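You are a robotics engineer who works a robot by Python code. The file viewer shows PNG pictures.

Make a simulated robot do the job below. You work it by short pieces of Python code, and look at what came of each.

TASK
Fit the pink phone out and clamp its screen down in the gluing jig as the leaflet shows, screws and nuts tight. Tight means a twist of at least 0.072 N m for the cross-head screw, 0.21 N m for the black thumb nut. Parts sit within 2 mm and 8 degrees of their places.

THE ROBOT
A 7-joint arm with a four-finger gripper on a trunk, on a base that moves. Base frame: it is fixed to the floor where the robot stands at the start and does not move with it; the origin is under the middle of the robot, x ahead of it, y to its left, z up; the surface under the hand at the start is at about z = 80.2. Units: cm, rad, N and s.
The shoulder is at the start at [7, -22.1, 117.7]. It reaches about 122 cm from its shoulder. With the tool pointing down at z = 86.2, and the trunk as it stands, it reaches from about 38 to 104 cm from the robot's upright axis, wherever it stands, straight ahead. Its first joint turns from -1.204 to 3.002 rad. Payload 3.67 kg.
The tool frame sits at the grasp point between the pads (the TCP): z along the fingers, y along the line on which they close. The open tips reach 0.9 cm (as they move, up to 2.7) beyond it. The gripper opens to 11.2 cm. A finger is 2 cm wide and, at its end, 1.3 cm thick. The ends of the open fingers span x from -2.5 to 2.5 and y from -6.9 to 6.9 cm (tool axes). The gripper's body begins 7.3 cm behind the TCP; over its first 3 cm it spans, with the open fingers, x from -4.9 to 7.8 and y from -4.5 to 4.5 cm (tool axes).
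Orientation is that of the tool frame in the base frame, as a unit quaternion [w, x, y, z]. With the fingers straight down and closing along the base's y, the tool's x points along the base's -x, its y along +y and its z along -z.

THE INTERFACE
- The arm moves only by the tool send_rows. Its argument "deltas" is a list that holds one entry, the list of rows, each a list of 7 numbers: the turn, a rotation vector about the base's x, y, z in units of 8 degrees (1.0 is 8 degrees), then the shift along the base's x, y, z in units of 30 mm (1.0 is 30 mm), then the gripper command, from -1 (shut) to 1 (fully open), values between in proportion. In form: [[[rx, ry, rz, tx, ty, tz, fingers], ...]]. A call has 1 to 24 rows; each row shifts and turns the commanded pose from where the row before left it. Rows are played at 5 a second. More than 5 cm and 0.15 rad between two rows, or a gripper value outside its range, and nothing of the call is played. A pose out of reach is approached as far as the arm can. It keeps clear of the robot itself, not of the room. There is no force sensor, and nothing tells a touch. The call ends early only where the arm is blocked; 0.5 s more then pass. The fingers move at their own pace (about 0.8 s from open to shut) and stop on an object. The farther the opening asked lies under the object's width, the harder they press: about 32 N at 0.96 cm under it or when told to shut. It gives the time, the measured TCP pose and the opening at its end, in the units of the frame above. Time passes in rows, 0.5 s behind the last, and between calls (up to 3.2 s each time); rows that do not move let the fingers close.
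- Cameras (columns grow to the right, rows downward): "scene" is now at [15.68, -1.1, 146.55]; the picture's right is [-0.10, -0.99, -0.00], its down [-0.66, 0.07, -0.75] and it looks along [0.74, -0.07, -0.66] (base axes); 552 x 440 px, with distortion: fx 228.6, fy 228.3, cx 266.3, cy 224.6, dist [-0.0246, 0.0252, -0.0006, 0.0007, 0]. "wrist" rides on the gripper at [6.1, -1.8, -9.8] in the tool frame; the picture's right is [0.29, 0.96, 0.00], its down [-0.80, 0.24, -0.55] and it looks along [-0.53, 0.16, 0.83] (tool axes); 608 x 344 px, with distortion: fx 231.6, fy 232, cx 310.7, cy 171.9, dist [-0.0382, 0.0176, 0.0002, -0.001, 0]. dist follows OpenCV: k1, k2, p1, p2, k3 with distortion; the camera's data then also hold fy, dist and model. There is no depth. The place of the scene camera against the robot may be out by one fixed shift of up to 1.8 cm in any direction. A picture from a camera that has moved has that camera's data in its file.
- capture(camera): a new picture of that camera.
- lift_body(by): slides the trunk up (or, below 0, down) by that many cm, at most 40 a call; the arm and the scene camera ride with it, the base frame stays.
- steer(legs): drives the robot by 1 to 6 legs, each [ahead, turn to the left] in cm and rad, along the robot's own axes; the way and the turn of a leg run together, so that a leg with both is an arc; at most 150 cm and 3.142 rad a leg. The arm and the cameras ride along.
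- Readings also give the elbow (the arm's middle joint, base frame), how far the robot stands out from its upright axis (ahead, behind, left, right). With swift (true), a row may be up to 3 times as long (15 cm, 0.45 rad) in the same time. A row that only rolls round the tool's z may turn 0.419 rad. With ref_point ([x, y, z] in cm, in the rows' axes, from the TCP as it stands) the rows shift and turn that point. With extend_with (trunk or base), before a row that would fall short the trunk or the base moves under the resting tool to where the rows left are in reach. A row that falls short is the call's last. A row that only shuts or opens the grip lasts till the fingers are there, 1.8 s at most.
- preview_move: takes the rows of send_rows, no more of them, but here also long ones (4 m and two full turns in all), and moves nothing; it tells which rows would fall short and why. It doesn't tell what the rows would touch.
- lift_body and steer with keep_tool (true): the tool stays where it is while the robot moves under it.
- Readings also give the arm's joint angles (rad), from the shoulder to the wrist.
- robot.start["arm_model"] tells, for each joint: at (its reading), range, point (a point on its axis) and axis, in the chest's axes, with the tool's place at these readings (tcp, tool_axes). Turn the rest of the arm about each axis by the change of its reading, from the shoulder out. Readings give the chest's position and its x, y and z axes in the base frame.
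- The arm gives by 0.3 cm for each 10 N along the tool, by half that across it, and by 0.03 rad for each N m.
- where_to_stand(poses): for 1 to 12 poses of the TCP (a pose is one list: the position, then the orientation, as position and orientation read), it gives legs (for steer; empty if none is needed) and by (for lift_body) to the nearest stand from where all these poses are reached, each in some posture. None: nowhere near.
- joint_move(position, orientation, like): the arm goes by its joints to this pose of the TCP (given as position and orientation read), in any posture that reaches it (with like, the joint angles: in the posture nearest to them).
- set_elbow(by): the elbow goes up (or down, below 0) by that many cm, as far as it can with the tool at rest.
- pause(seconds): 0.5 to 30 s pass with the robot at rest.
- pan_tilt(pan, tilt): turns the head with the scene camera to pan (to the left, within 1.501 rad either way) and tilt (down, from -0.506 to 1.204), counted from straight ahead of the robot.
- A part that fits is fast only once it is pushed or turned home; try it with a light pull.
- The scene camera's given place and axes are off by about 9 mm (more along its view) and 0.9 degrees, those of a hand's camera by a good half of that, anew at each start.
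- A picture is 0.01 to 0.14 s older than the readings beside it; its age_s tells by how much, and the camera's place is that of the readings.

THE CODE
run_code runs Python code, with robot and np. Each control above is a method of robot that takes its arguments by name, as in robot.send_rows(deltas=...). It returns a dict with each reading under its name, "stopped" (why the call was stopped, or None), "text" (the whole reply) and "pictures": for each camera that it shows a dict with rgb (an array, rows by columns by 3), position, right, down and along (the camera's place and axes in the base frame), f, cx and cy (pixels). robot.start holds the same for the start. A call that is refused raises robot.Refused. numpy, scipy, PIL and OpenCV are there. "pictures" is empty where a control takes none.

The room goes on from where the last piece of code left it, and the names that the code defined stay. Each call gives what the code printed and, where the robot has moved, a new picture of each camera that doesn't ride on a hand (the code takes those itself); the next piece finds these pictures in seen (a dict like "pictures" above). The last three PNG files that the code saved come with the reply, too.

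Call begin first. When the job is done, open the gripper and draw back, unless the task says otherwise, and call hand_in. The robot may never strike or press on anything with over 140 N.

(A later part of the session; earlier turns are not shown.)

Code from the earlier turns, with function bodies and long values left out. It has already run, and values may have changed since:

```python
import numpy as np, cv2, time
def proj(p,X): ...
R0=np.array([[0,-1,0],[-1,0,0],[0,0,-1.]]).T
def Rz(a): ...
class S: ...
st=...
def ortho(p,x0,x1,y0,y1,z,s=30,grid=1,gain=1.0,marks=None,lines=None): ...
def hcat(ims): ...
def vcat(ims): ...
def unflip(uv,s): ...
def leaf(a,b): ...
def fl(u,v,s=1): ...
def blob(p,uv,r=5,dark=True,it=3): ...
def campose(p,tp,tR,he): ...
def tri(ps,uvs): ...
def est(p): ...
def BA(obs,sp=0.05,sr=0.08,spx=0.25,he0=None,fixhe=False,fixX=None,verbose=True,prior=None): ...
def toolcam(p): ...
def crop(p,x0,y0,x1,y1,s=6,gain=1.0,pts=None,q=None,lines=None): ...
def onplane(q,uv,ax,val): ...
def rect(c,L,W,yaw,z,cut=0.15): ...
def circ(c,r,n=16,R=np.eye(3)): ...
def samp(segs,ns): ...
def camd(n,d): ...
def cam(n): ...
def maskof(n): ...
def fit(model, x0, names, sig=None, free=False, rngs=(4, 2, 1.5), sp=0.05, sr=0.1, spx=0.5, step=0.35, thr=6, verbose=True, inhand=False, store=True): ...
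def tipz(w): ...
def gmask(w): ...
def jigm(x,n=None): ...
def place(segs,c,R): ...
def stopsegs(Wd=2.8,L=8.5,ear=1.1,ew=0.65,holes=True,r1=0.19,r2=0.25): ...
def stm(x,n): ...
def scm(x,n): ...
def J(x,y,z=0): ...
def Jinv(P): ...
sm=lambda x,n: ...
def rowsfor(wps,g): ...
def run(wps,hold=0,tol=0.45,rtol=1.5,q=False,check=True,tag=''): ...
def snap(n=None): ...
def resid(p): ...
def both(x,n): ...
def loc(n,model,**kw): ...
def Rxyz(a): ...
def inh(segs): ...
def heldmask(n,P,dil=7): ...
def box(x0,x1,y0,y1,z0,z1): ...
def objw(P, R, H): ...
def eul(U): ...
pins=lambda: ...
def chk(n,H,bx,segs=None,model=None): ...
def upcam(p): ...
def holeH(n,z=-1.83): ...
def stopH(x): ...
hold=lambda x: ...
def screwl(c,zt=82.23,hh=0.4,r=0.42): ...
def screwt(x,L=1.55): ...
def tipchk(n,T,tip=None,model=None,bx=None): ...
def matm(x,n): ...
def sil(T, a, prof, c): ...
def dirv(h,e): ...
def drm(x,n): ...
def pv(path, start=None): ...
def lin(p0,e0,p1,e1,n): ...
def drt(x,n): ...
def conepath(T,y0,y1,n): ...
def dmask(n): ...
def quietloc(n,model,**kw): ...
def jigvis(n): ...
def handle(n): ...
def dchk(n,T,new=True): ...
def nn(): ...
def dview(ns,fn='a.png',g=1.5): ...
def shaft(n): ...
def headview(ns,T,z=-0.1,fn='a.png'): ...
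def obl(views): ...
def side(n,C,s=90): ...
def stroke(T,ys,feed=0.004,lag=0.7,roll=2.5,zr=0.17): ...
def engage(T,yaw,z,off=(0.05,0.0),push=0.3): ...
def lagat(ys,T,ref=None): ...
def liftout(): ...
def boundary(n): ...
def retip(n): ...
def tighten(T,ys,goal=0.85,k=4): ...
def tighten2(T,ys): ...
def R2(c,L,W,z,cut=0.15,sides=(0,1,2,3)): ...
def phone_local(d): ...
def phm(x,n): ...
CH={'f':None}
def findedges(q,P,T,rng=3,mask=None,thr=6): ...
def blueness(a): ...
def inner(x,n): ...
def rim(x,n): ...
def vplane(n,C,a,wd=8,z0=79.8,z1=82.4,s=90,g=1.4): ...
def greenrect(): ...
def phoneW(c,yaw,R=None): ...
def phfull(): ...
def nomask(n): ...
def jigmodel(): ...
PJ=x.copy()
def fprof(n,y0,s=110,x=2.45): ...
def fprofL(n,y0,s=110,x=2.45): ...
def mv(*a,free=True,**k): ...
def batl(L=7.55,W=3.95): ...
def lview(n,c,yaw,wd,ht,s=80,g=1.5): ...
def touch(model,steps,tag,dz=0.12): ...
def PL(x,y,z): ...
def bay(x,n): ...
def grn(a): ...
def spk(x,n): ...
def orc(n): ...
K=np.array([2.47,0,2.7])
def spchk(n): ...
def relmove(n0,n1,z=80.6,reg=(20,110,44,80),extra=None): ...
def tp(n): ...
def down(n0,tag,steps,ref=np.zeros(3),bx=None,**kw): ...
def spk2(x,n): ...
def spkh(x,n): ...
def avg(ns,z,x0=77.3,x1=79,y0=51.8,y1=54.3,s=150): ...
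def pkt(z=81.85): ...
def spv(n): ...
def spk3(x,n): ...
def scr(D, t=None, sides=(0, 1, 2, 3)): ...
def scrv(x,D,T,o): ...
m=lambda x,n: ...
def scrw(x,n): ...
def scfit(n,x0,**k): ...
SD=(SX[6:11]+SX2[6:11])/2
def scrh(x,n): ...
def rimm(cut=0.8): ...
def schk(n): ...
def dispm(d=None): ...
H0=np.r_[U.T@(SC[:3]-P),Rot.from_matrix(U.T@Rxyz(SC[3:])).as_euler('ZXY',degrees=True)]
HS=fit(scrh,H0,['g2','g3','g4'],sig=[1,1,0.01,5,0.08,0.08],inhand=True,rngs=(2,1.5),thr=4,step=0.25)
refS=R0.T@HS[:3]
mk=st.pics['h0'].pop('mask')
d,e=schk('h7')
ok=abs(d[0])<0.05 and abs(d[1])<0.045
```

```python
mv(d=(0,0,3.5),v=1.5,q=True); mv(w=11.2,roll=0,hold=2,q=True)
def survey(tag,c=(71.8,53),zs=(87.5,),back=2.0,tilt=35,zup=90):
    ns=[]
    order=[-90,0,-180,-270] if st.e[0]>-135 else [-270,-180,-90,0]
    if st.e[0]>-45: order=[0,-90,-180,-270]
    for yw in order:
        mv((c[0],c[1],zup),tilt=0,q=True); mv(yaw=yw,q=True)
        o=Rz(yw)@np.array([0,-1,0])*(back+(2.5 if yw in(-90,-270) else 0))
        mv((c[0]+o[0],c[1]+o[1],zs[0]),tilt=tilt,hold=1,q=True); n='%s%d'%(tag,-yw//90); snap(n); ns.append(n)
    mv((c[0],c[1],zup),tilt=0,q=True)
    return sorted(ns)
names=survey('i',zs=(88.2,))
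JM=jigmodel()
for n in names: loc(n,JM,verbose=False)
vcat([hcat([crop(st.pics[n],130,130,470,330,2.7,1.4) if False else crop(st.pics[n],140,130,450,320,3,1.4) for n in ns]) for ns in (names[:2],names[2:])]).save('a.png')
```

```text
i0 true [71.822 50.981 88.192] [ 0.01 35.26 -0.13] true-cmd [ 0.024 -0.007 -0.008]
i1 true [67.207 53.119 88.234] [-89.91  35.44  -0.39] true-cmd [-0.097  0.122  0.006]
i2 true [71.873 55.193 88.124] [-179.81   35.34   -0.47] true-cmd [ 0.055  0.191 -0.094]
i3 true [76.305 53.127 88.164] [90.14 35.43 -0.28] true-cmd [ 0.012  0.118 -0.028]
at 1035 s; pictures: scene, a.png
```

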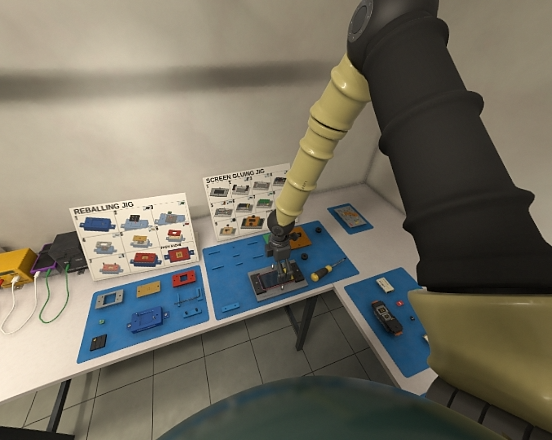

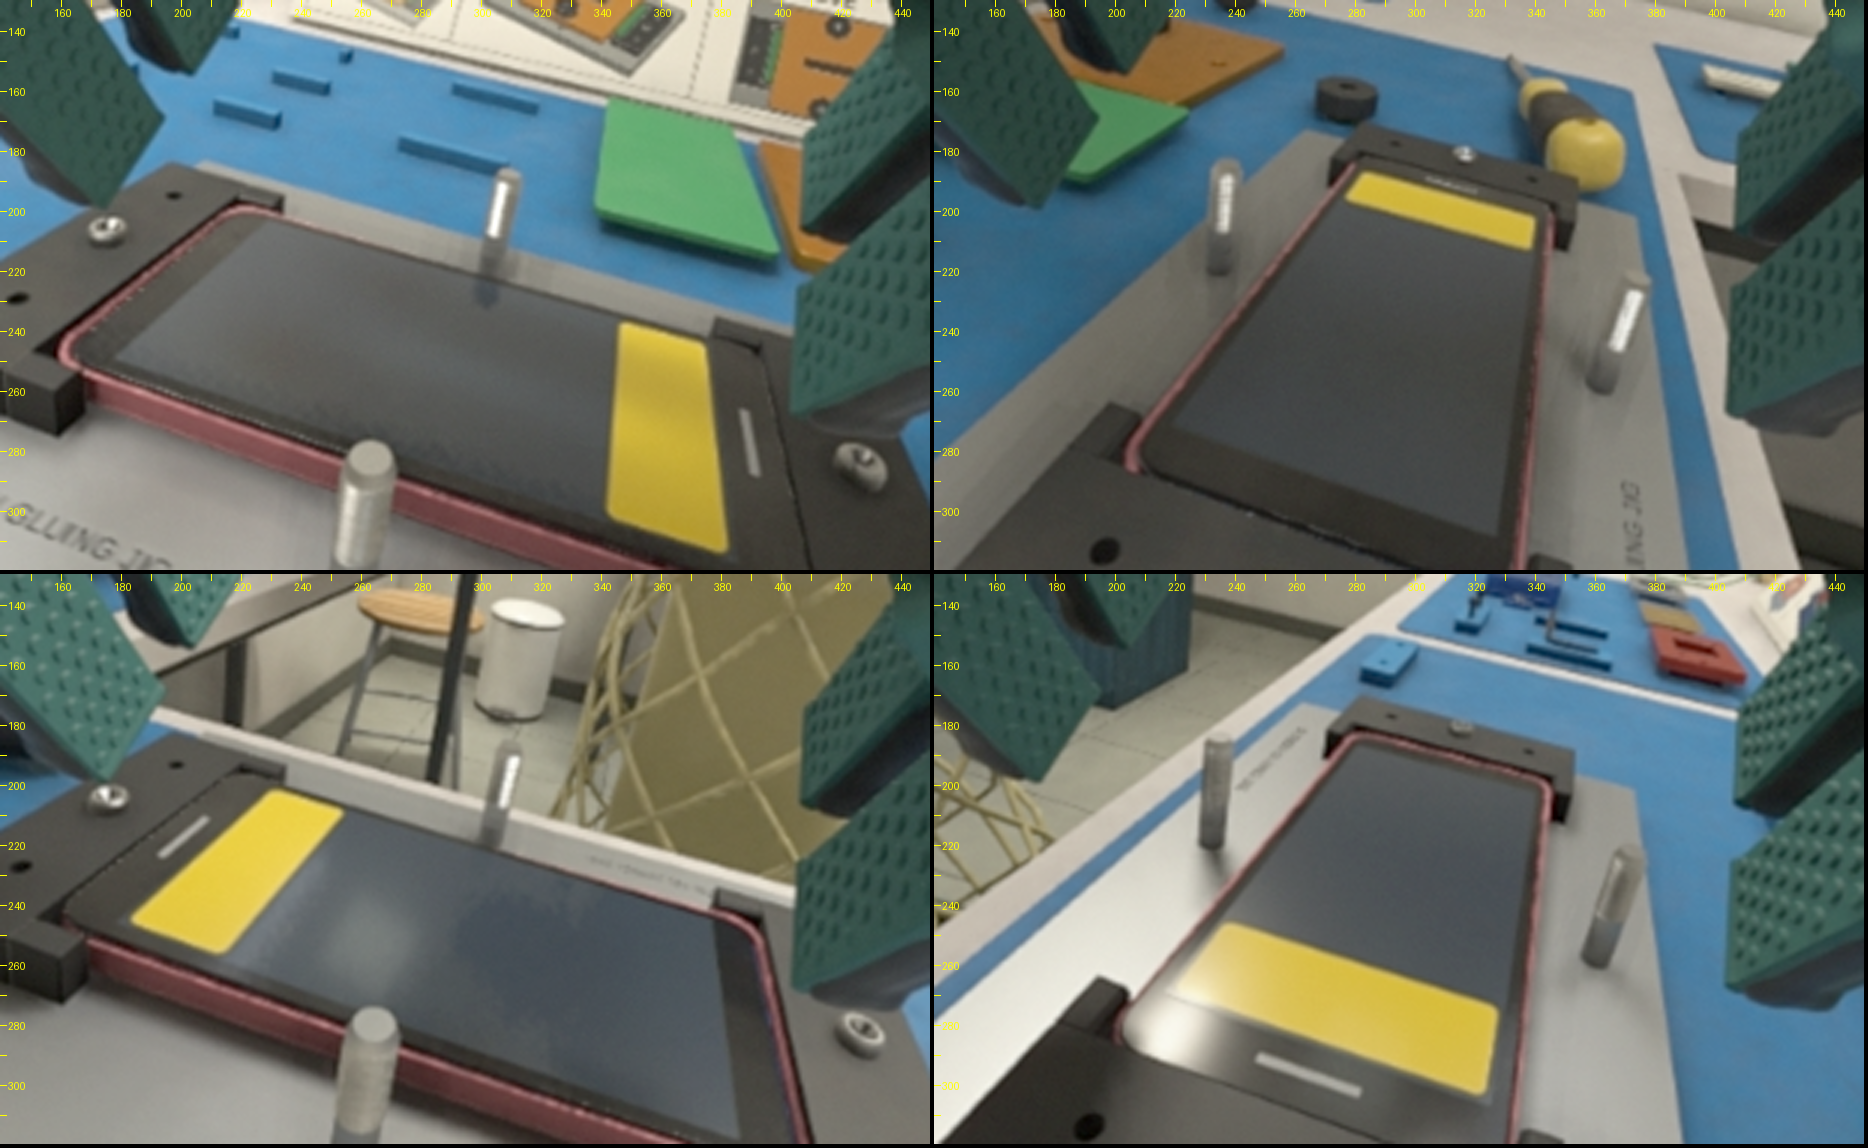

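```python
nomask('h9'); loc('h9',JM,verbose=False)
def yel(x,n): return place(rect((0,(SD[3]+SD[4])/2),SD[2],SD[4]-SD[3],0,0,0.2),x[:3],Rxyz(x[3:6]))
x=fit(yel,np.r_[PJ[:2],82.3,-90,0,0],names+['h9'],sig=[1,1,1,5,5,5],rngs=(3,2,1.5),thr=8,step=0.15)
print('rel',x[:3]-PJ[:3],'yellow centre',x[:3]+Rxyz(x[3:])@np.array([0,4.7,0])-PJ[:3])
vcat([hcat([ortho(cam(n),63.5,67.5,48.5,57.5,82.21,70,0.5,1.6) for n in names+['h9']]),hcat([ortho(cam(n),76.2,80.2,48.5,57.5,82.21,70,0.5,1.6) for n in names+['h9']])]).save('a.png')
```

```text
h9 true [68.588 53.046 85.586] [-90.17   0.32  -0.29] true-cmd [0.008 0.033 0.041]
fit [ 71.966  53.036  82.343 -89.799   0.991   0.007] sd [0.003 0.009 0.014 0.094 0.16  0.082]
   i0 n 94 med 0.25 
   i1 n 94 med 0.12 
   i2 n 94 med 0.21 
   i3 n 94 med 0.11 
   h9 n 94 med 0.08 
rel [0.126 0.015 0.136] yellow centre [4.825 0.031 0.218]
at 1035 s; pictures: a.png
```

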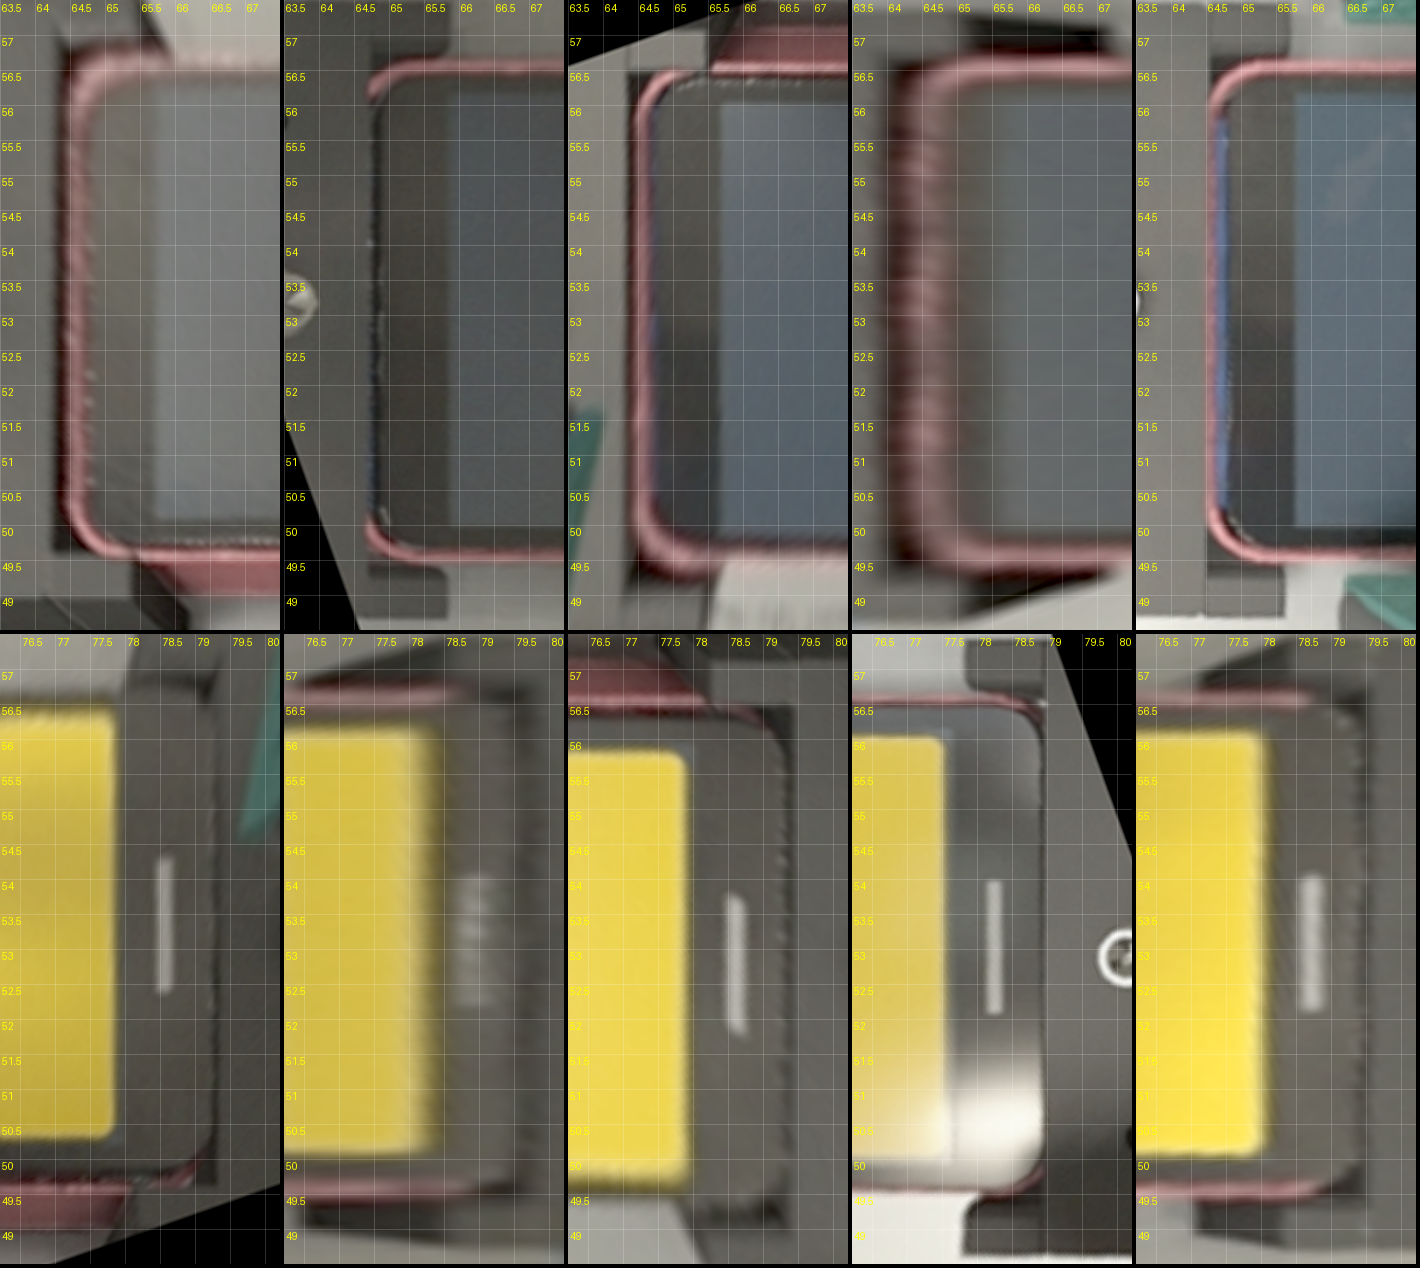

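```python
SN=x.copy()
mv((75.3,53.03,85),tilt=12,ref=K,w=2.5,hold=1,q=True)
mv((75.3,53.03,82.9),ref=K,v=1,hold=2,q=True); snap('j0'); P,R=loc('j0',JM,verbose=False); k=P+R@K; print(k)
def ychk(n,x0=None):
    P,R=quietloc(n,JM); x=fit(yel,SN if x0 is None else x0,[n],sig=[1,1,0.15,5,0.001,0.001],rngs=(3,2,1.5),thr=8,step=0.15,verbose=False)
    print(n,'corner',P+R@K,'true-cmd',P-st.pics[n]['cp'],'yellow centre rel',x[:3]+Rxyz(x[3:])@np.array([0,4.69,0])-PJ[:3],'yaw %.2f'%x[3]); return P+R@K
k=ychk('j0')
for i,z in enumerate([82.5,82.38,82.28,82.2]):
    mv(d=(0,0,z-(k[2] if i==0 else zp)),hold=1,free=False,q=True); zp=z; n='j%d'%(i+1); snap(n); k=ychk(n)
crop(st.pics[n],170,170,420,330,5,1.4).save('a.png')
```

```text
j0 true [73.569 53.15  85.977] [90.03 12.41  0.01] true-cmd [ 0.131  0.117 -0.107]
[75.401 53.15  82.809]
j0 corner [75.414 53.151 82.809] true-cmd [ 0.145  0.117 -0.106] yellow centre rel [4.798 0.043 0.192] yaw -89.92
j1 corner [75.382 53.2   82.471] true-cmd [ 0.113  0.17  -0.136] yellow centre rel [4.789 0.041 0.178] yaw -89.87
j2 corner [75.379 53.178 82.447] true-cmd [ 0.105  0.144 -0.042] yellow centre rel [4.785 0.021 0.171] yaw -89.92
j3 corner [75.412 53.189 82.449] true-cmd [0.14  0.154 0.061] yellow centre rel [4.819 0.025 0.175] yaw -89.90
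j4 corner [75.411 53.172 82.438] true-cmd [0.136 0.128 0.128] yellow centre rel [4.818 0.015 0.176] yaw -89.89
at 1041 s; pictures: scene, a.png
```

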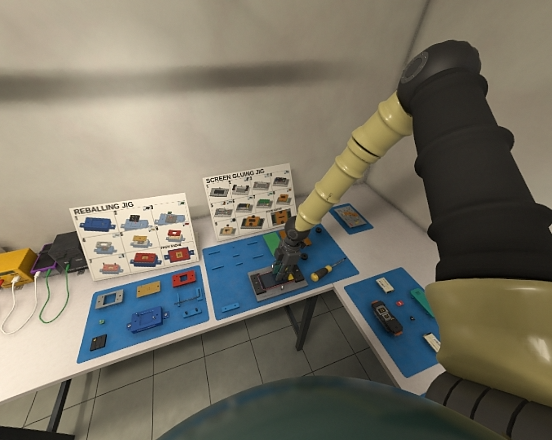

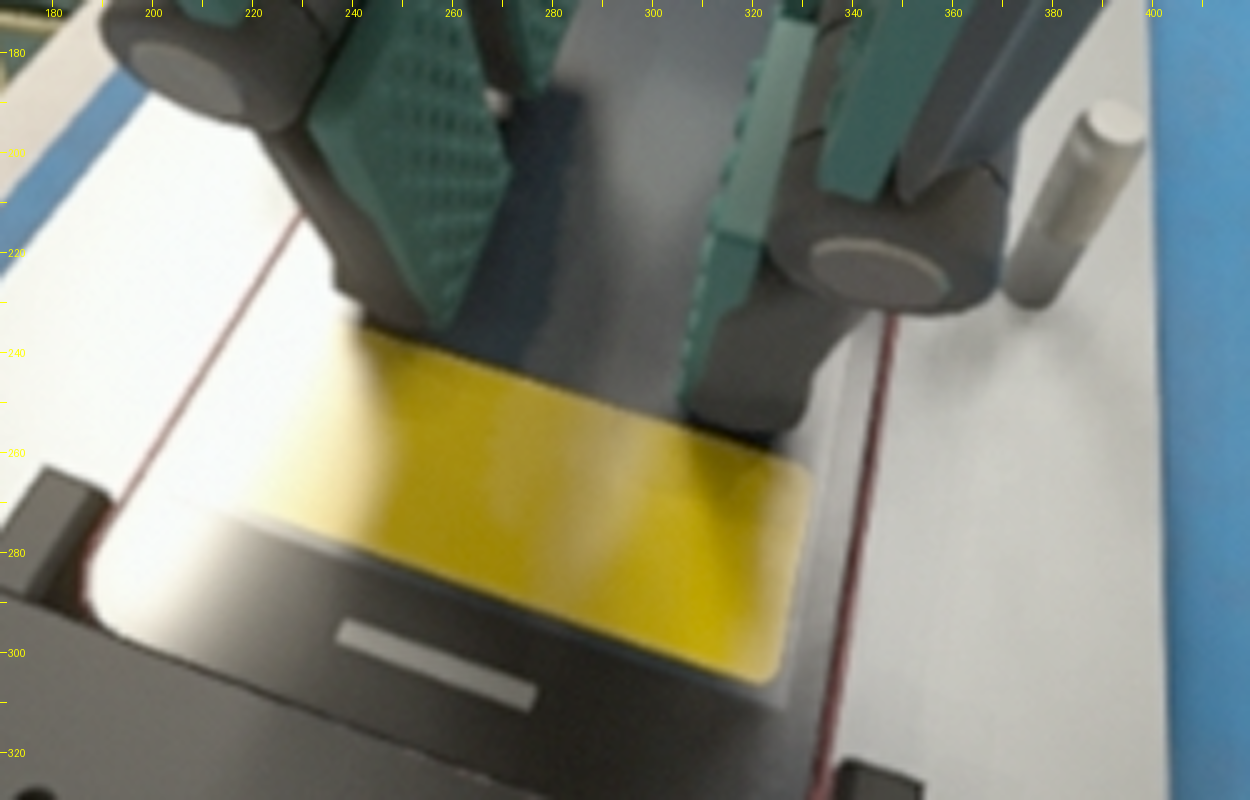

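```python
mv(d=(0,0,0.06),hold=1,free=False,q=True)
for i in range(4):
    mv(d=(-0.07,0,0),hold=1,free=False,q=True); n='k%d'%i; snap(n); k=ychk(n)
    if k[2]<82.36: break
crop(st.pics[n],170,170,420,330,5,1.4).save('a.png')
```

```text
k0 corner [75.371 53.15  82.444] true-cmd [0.161 0.11  0.072] yellow centre rel [ 4.777 -0.007  0.176] yaw -89.93
k1 corner [75.353 53.15  82.44 ] true-cmd [0.211 0.111 0.066] yellow centre rel [ 4.761 -0.009  0.172] yaw -89.90
k2 corner [75.219 53.121 82.341] true-cmd [ 0.149  0.084 -0.031] yellow centre rel [ 4.953 -0.061  0.754] yaw -89.89
at 1043 s; pictures: scene, a.png
```

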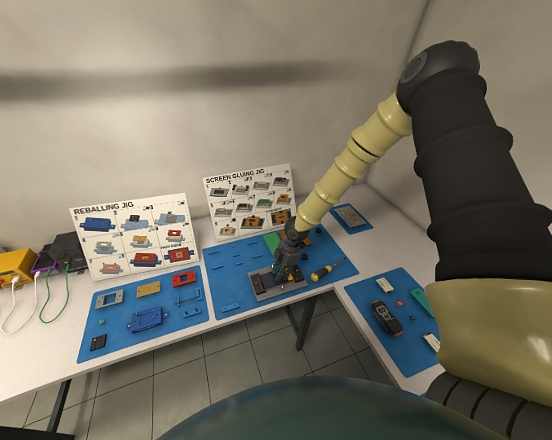

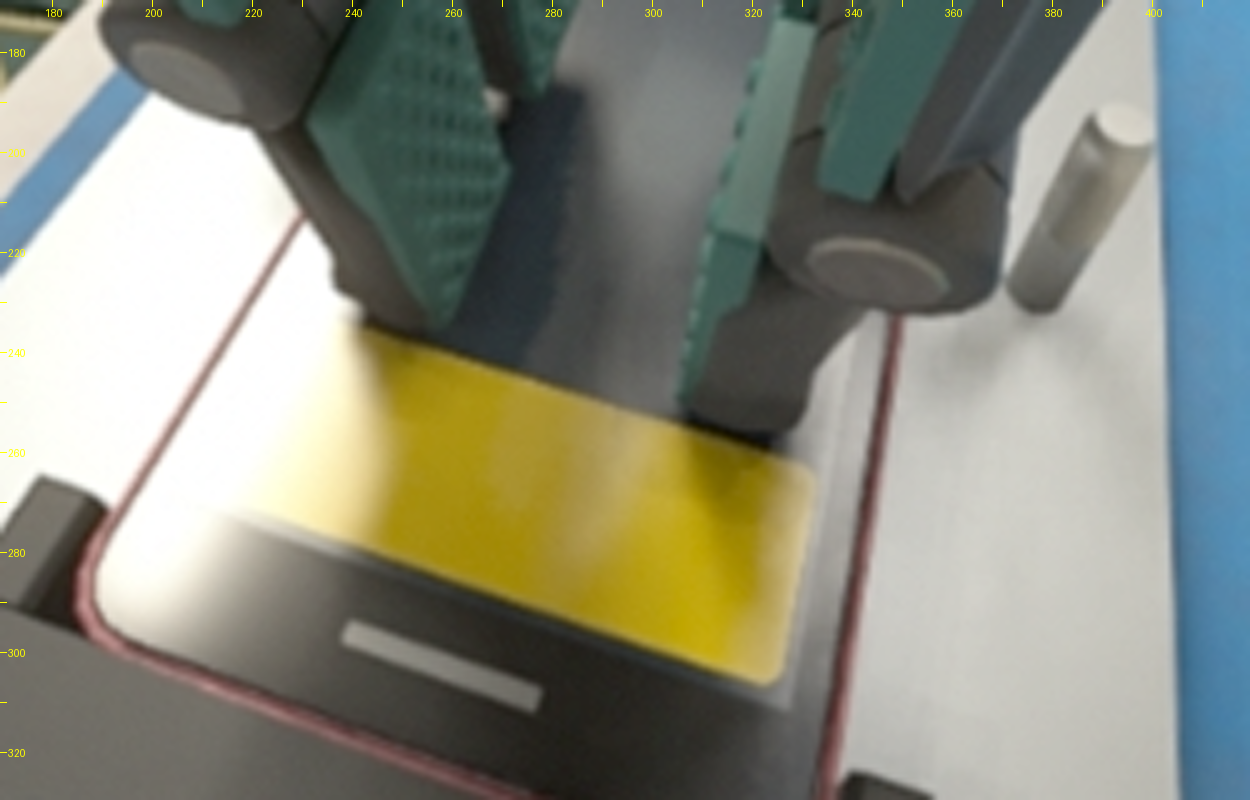

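```python
mv(d=(0.03,0,-0.2),hold=2,free=False,q=True); snap('k5'); P,R=quietloc('k5',JM); print(P+R@K)
mv(d=(0,0,0.6),v=0.3,free=False,q=True); mv(d=(0,0,3),v=1.5,q=True); mv(tilt=0,w=11.2,d=(0,0,2),q=True)
names=survey('l',zs=(88.2,))
mv((70,53,88.5),yaw=0,tilt=-12,hold=1,q=True); snap('l4'); names+=['l4']
for n in names: loc(n,JM,verbose=False)
x=fit(yel,np.r_[PJ[:2],82.22,-90,0,0],names,sig=[1,1,1,5,5,5],rngs=(3,2,1.5),thr=8,step=0.15)
print('rel',x[:3]-PJ[:3],'yellow centre',x[:3]+Rxyz(x[3:])@np.array([0,4.69,0])-PJ[:3])
vcat([hcat([crop(st.pics[n],140,130,450,320,3,1.4) for n in ns]) for ns in (names[:2],names[2:4])]).save('a.png')
ortho(cam('l4'),62,82,46,60,82.21,70,0,1.4).save('b.png')
```

```text
[75.274 53.139 82.326]
l0 true [71.838 50.948 88.04 ] [-0.04 35.27 -0.09] true-cmd [ 0.033 -0.029 -0.138]
l1 true [67.2   53.114 88.123] [-90.21  35.42  -0.12] true-cmd [-0.092  0.111 -0.077]
l2 true [71.789 55.195 88.118] [-179.73   35.49   -0.54] true-cmd [-0.005  0.181 -0.082]
l3 true [76.43  53.149 88.176] [90.53 35.42 -0.61] true-cmd [ 0.132  0.152 -0.038]
l4 true [69.989 53.013 88.512] [ -0.03 -11.63  -0.17] true-cmd [ 0.008 -0.003  0.01 ]
fit [ 71.853  53.033  82.283 -89.813   0.27    0.014] sd [0.003 0.009 0.015 0.092 0.18  0.088]
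   l0 n 94 med 0.27 
   l1 n 94 med 0.13 
   l2 n 94 med 0.16 
   l3 n 94 med 0.12 
   l4 n 41 med 0.07 
rel [0.013 0.011 0.077] yellow centre [4.703 0.027 0.099]
at 1070 s; pictures: scene, a.png, b.png
```

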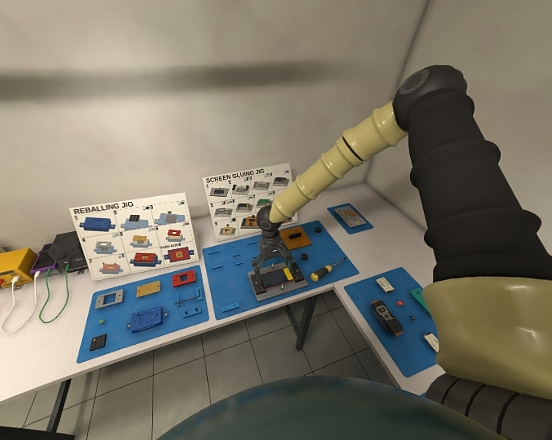

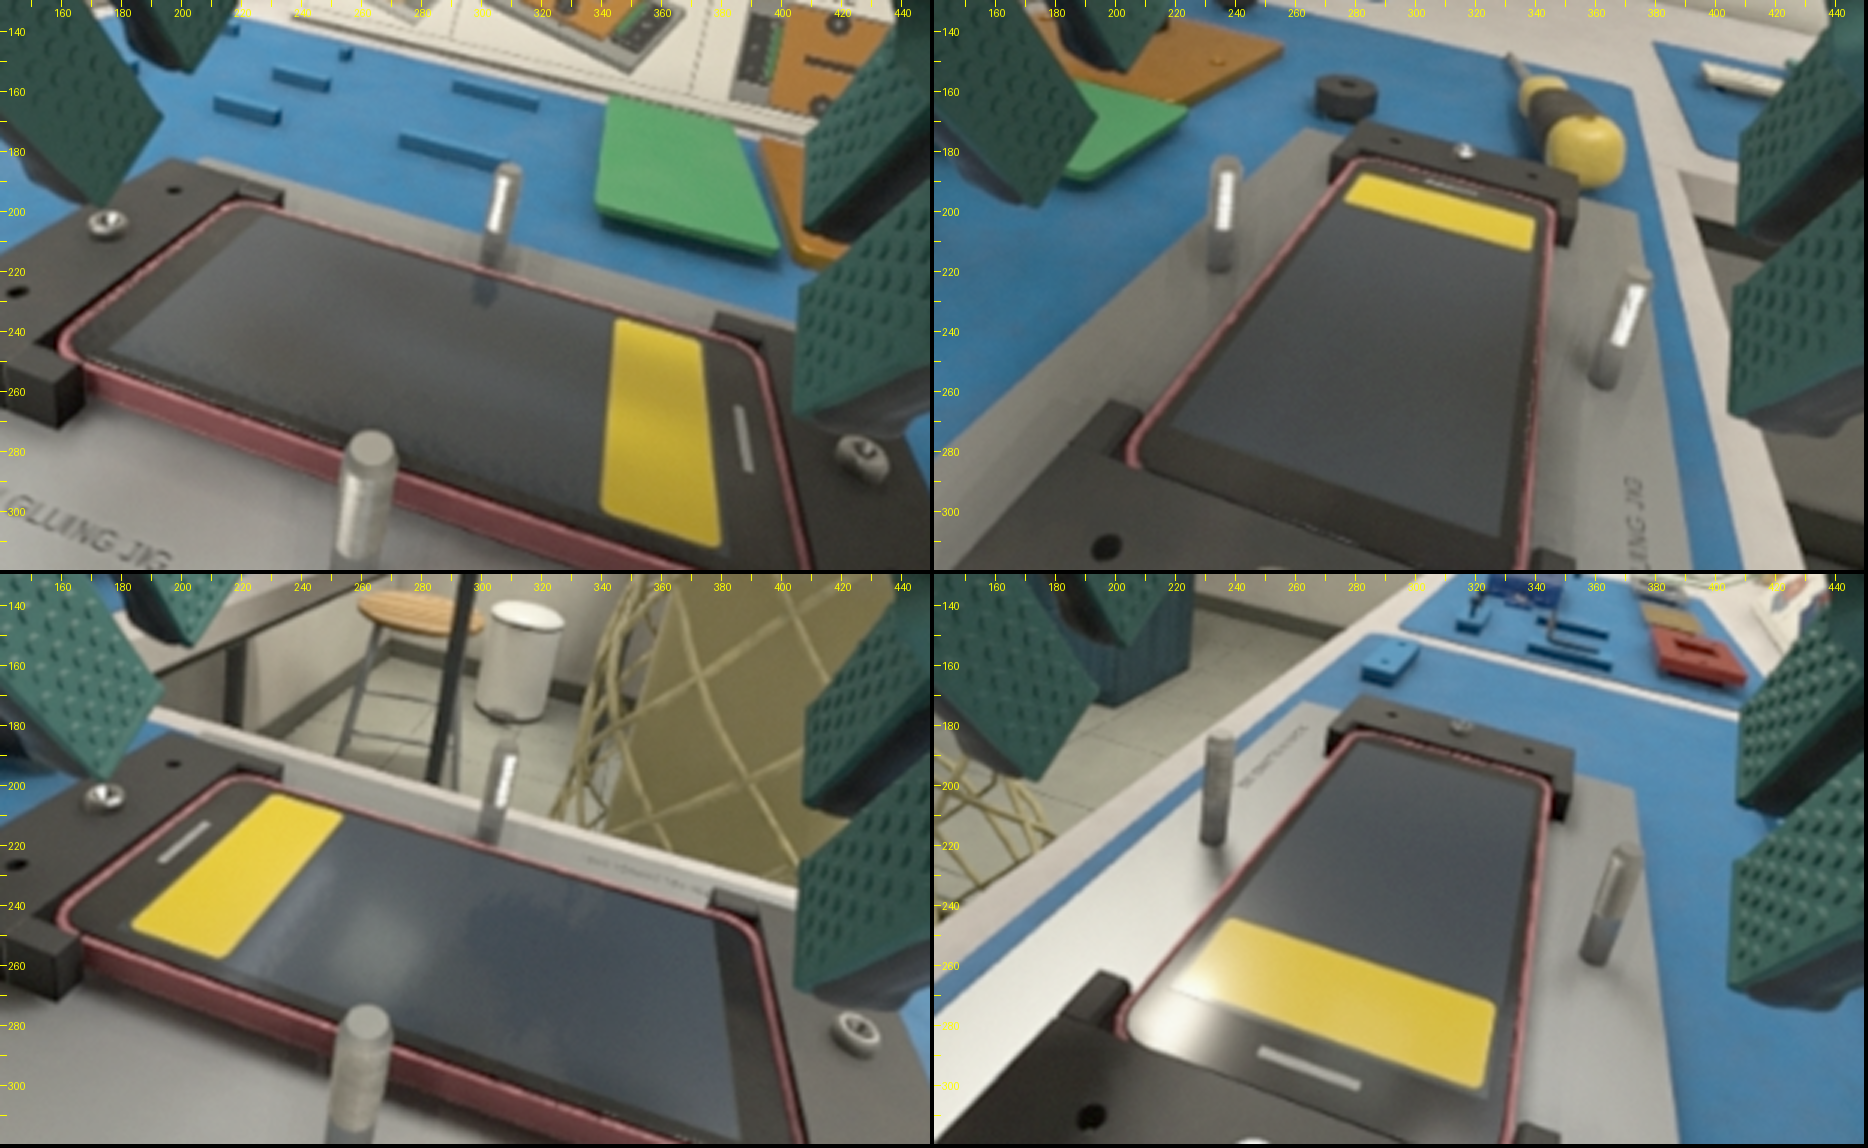

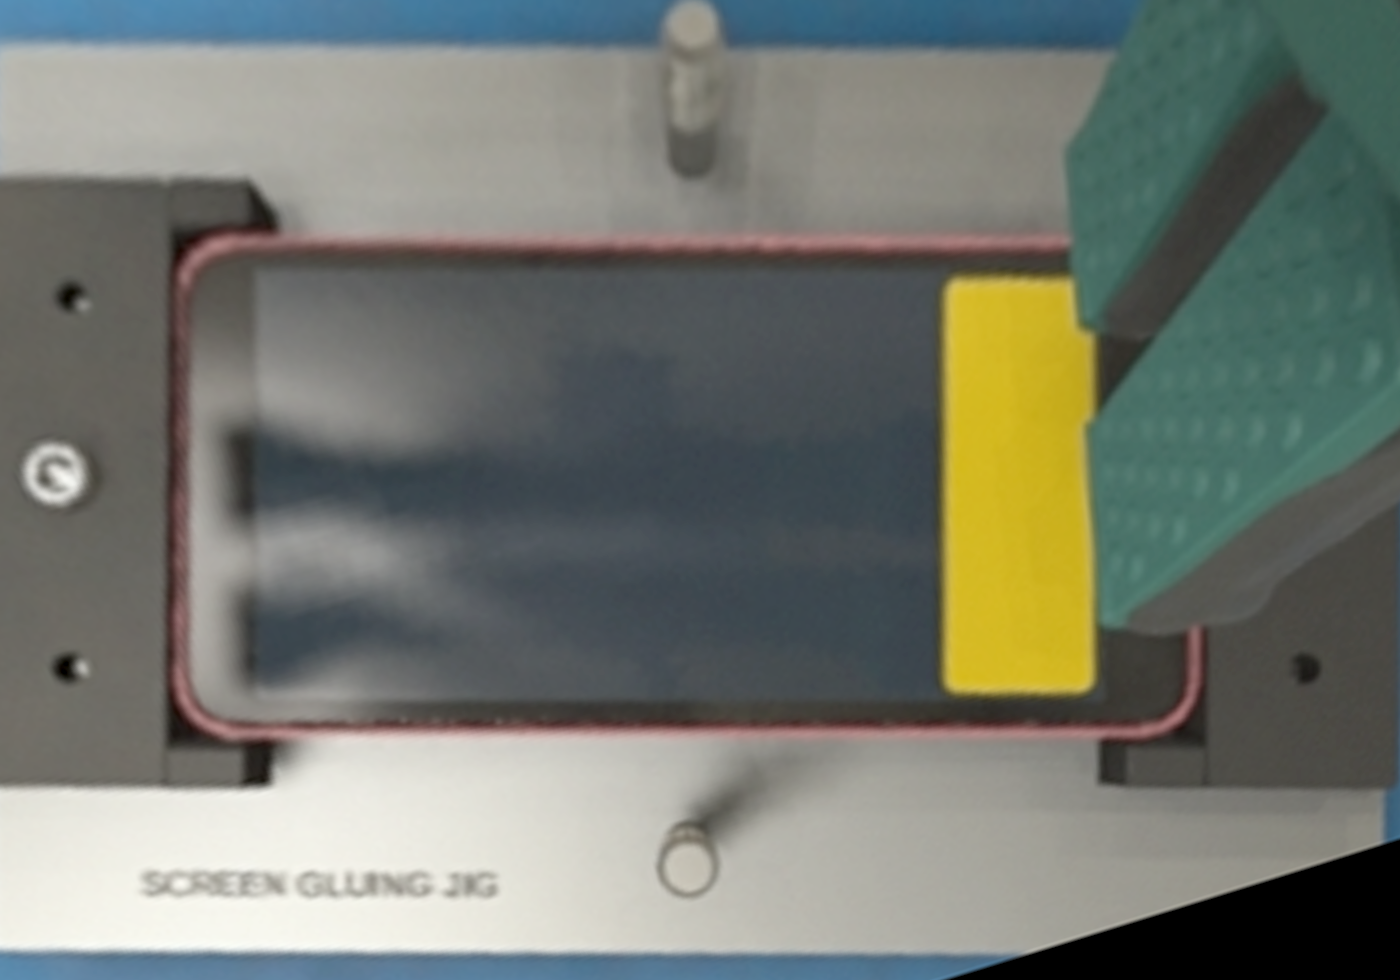

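```python
def studm(x,n):
    S=[]
    o=cam(n)['position']
    for k in (0,1):
        c=np.array([x[2*k],x[2*k+1]]); S+=circ((c[0],c[1],x[4]),x[5],10)
        d=c-o[:2]; L=np.linalg.norm(d); d/=L; t=np.array([-d[1],d[0]])
        if L>3:
            for s in (-1,1): S.append(np.array([np.r_[c+s*t*x[6],82.9],np.r_[c+s*t*x[6],x[4]-0.35]]))
    return S
def bc(n,uv): return fl(*uv)
# hand-picked tops in l0 and l2
A=tri([cam('l0'),cam('l2')],[fl(263.5,278.5),fl(310,187)]); B=tri([cam('l0'),cam('l2')],[fl(308.5,186.5),fl(262.5,278.8)]); print(A,B)
ST=fit(studm,[A[0],A[1],B[0],B[1],(A[2]+B[2])/2,0.25,0.31],names,sig=[1,1,1,1,1,.1,.1],rngs=(2,1.5),thr=5,step=0.12)
ims=[]
for n in names:
    row=[]
    for k in (0,1):
        u_,v_=(np.array([607,343])-proj(cam(n),[ST[2*k],ST[2*k+1],83.3])[0]).astype(int); v_=min(v_,343-35)
        row.append(crop(st.pics[n],u_-25,v_-35,u_+25,v_+35,6,1.3,q=cam(n),lines=studm(ST,n)))
    ims.append(vcat(row))
hcat(ims).save('a.png')
mv((75,60,92),tilt=0,q=True)
mv((77.7,68,89),tilt=0,hold=1,q=True); snap('m0')
mv((77.7,63.5,87.5),tilt=38,hold=1,q=True); snap('m1')
mv((77,69,91),tilt=0,q=True); mv(yaw=-90,q=True)
mv((76,71.5,90),hold=1,q=True); snap('m2')
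mv((74,71.5,86.8),tilt=42,hold=1,q=True); snap('m3')
mv((77,70,91),tilt=0,q=True)
vcat([hcat([crop(st.pics[n],140,110,480,344,2.5,1.2) if 0 else crop(st.pics[n],140,120,450,344,3,1.2) for n in ns]) for ns in (['m0','m1'],['m2','m3'])]).save('b.png')
```

```text
[71.75  47.881 84.522] [71.824 58.172 84.473]
fit [71.848 47.847 71.85  58.227 84.543  0.308  0.386] sd [0.006 0.006 0.006 0.007 0.007 0.005 0.004]
   l0 n 54 med 0.44 
   l1 n 34 med 0.43 
   l2 n 58 med 0.45 
   l3 n 59 med 0.20 
   l4 n 21 med 0.27
at 1086 s; pictures: scene, a.png, b.png
```

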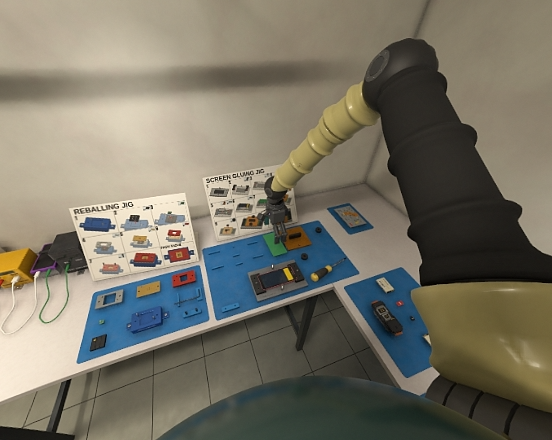

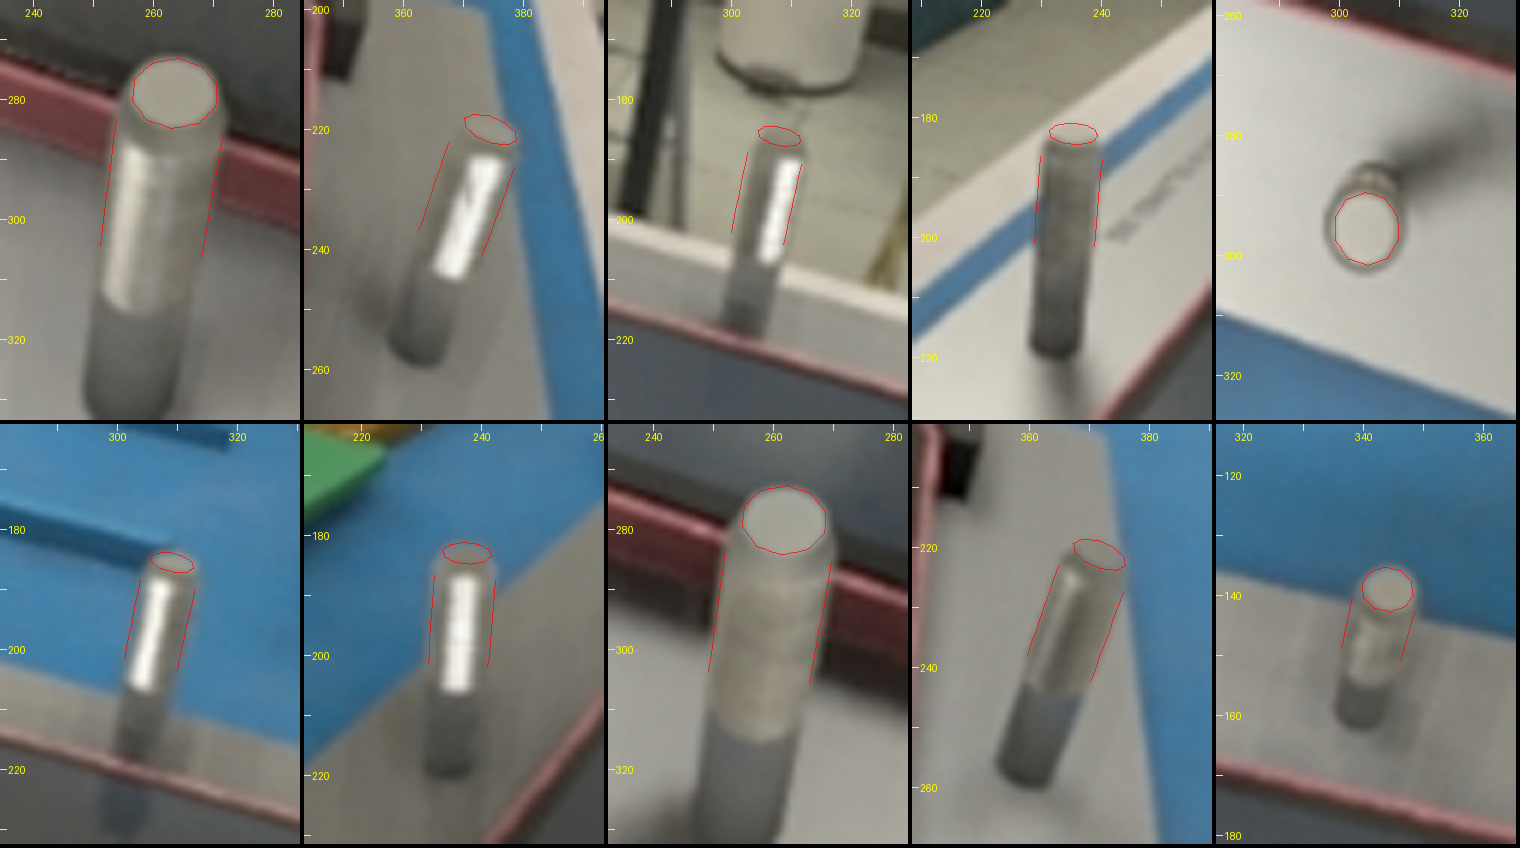

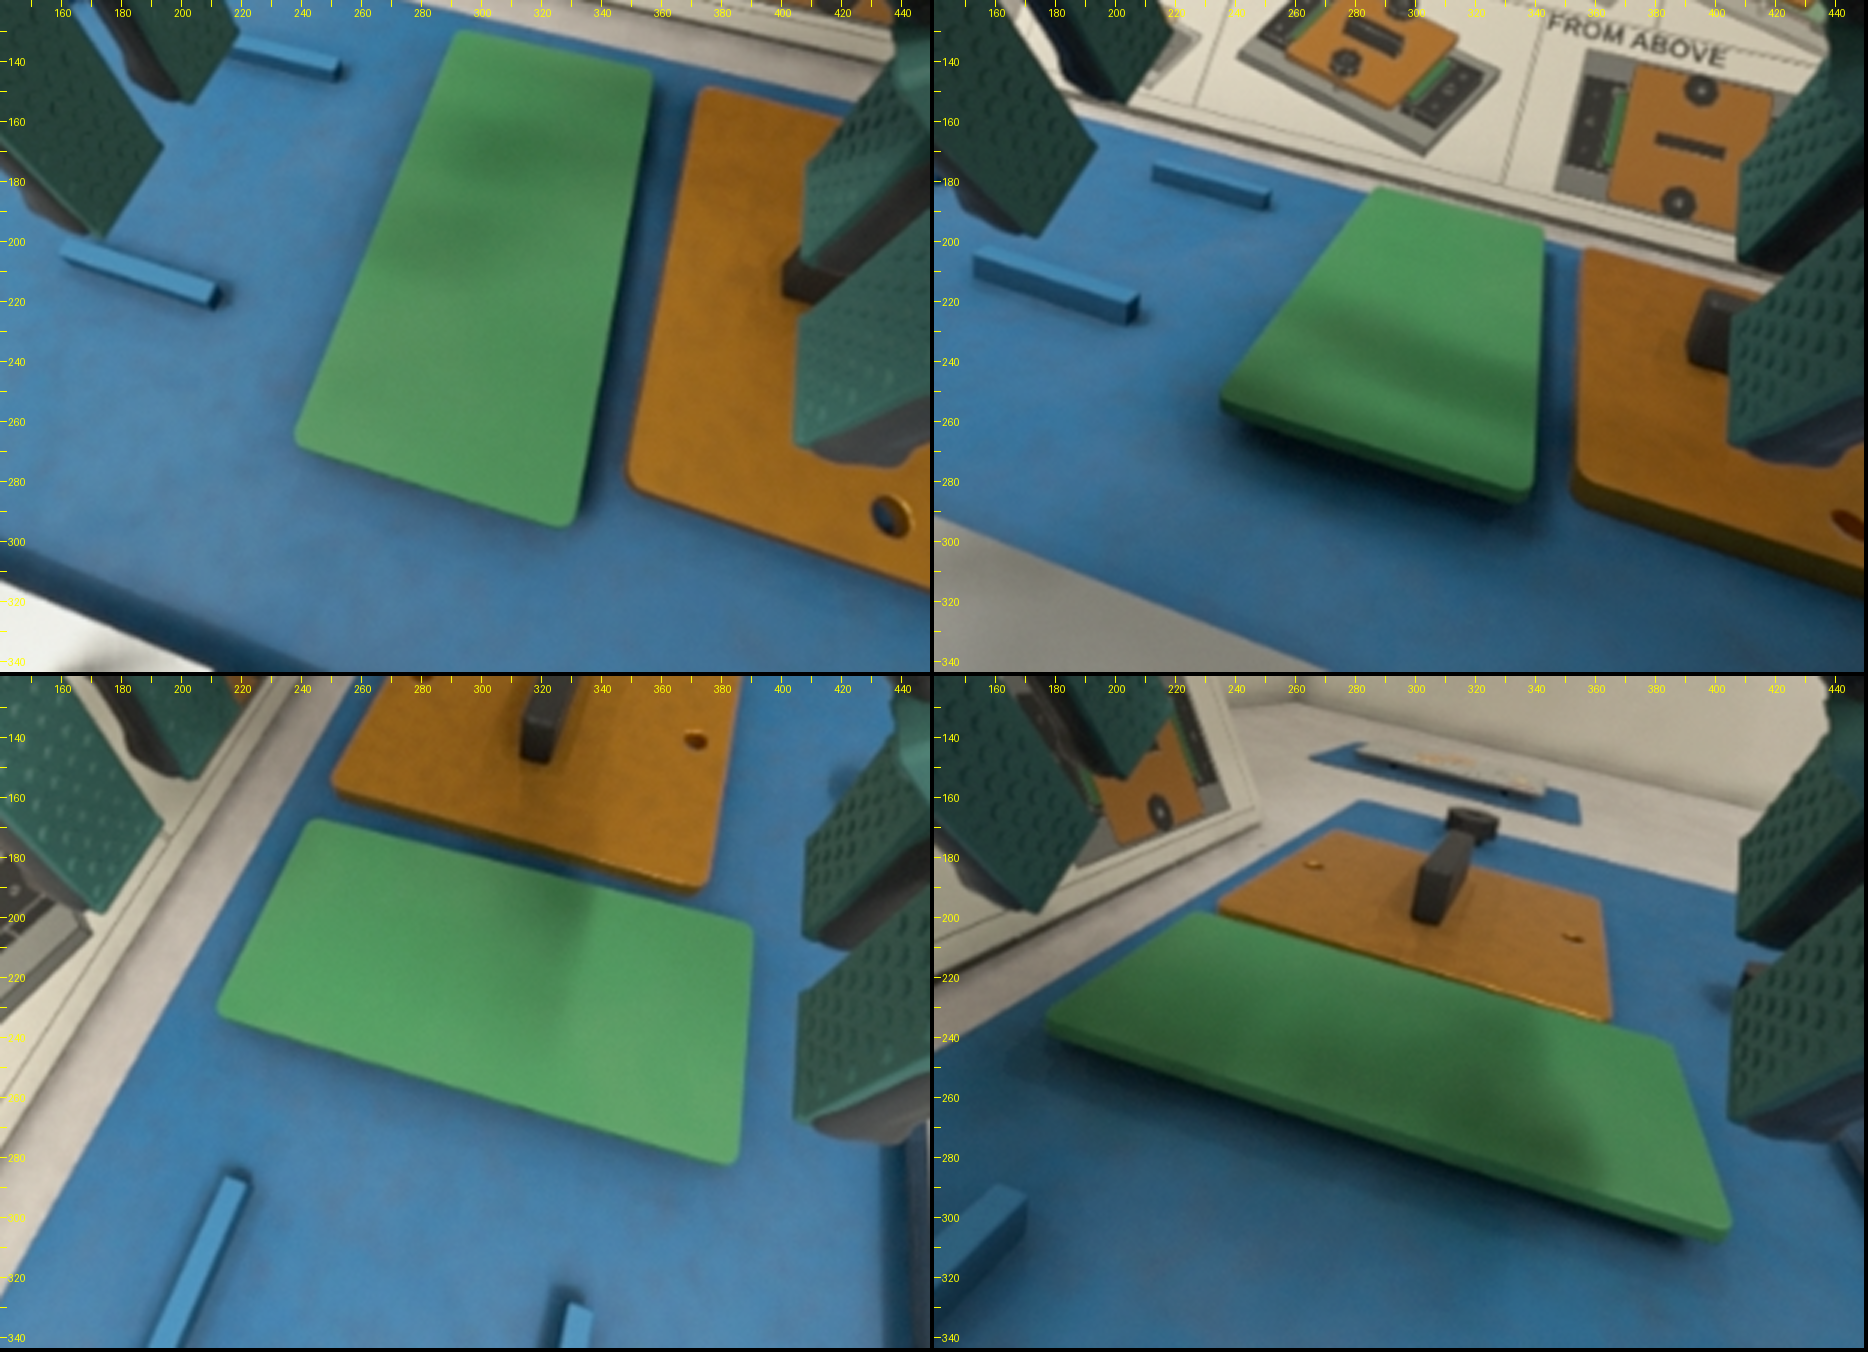

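```python
def boxv(x,W_,L_,T,o,cut=0.7,both=False):
    R=Rxyz(x[3:6]); c=np.array(x[:3]); ol=R.T@(o-c)
    S=rect((0,0),W_,L_,0,0,cut); vis=[ol[1]<-L_/2,ol[0]>W_/2,ol[1]>L_/2,ol[0]<-W_/2]
    return S,vis,R,c
def mkbox(x0,W0,L0,names,cut=0.7,camf=None):
    camf=camf or (lambda n: cam(n)['position'])
    VIS={n:boxv(x0,W0,L0,0,camf(n))[1] for n in names}
    def f(x,n):
        S=rect((0,0),x[6],x[7],0,0,cut); S=[s-np.array([0,0,x[8]])*v for s,v in zip(S,VIS[n])]
        return place(S,x[:3],Rxyz(x[3:6]))
    return f
names=['m0','m1','m2','m3']
CH['f']=lambda a: (a[...,1]-a[...,2])*1.0+(a[...,1]-a[...,0])*0.3
x0=np.array([77.7,71.4,81.45,0.5,0,0,6.8,14.2,0.4]); pm=mkbox(x0,6.8,14.2,names)
x=fit(pm,x0,names,sig=[1,1,1,5,2,2,1,1,0.3],rngs=(6,4,2),thr=3,step=0.3)
GX=fit(pm,x,names,sig=[1,1,1,5,2,2,1,1,0.3],rngs=(2,1.5),thr=3,step=0.3,free=True,sp=0.06,sr=0.12)
CH['f']=None
def platem(x,n):
    S=rect((0,0),x[4],x[5],0,0,0.8)+circ((0,5.19,0),x[6],12)+circ((0,-5.19,0),x[6],12)
    return place(S,x[:3],Rz(x[3]))
vcat([hcat([crop(st.pics[n],140,120,450,344,3,1.2,q=cam(n),lines=pm(GX,n)+platem([88.5,72.05,81.03,-1.5,12.1,12.8,0.45],n)) for n in ns]) for ns in (['m0','m1'],['m2','m3'])]).save('a.png')
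```

```text
fit [77.822 71.329 81.364  1.127 -0.132  0.026  6.768 13.954  0.333] sd [0.004 0.006 0.009 0.049 0.059 0.128 0.009 0.015 0.017]
   m0 n 102 med 0.22 
   m1 n 120 med 0.19 
   m2 n 109 med 0.15 
   m3 n 120 med 0.18 
fit [77.817 71.321 81.366  1.174 -0.082  0.129  6.77  13.955  0.328] sd [0.035 0.039 0.055 0.08  0.113 0.2   0.025 0.049 0.033]
   m0 n 100 med 0.04 [ 0.016 -0.015  0.011  0.053 -0.006  0.016]
   m1 n 116 med 0.05 [-0.026  0.005 -0.015  0.004  0.037 -0.028]
   m2 n 105 med 0.04 [-0.017 -0.035  0.019 -0.033 -0.02  -0.006]
   m3 n 116 med 0.06 [ 0.027  0.045 -0.014 -0.04  -0.008  0.036]
at 1086 s; pictures: a.png
```

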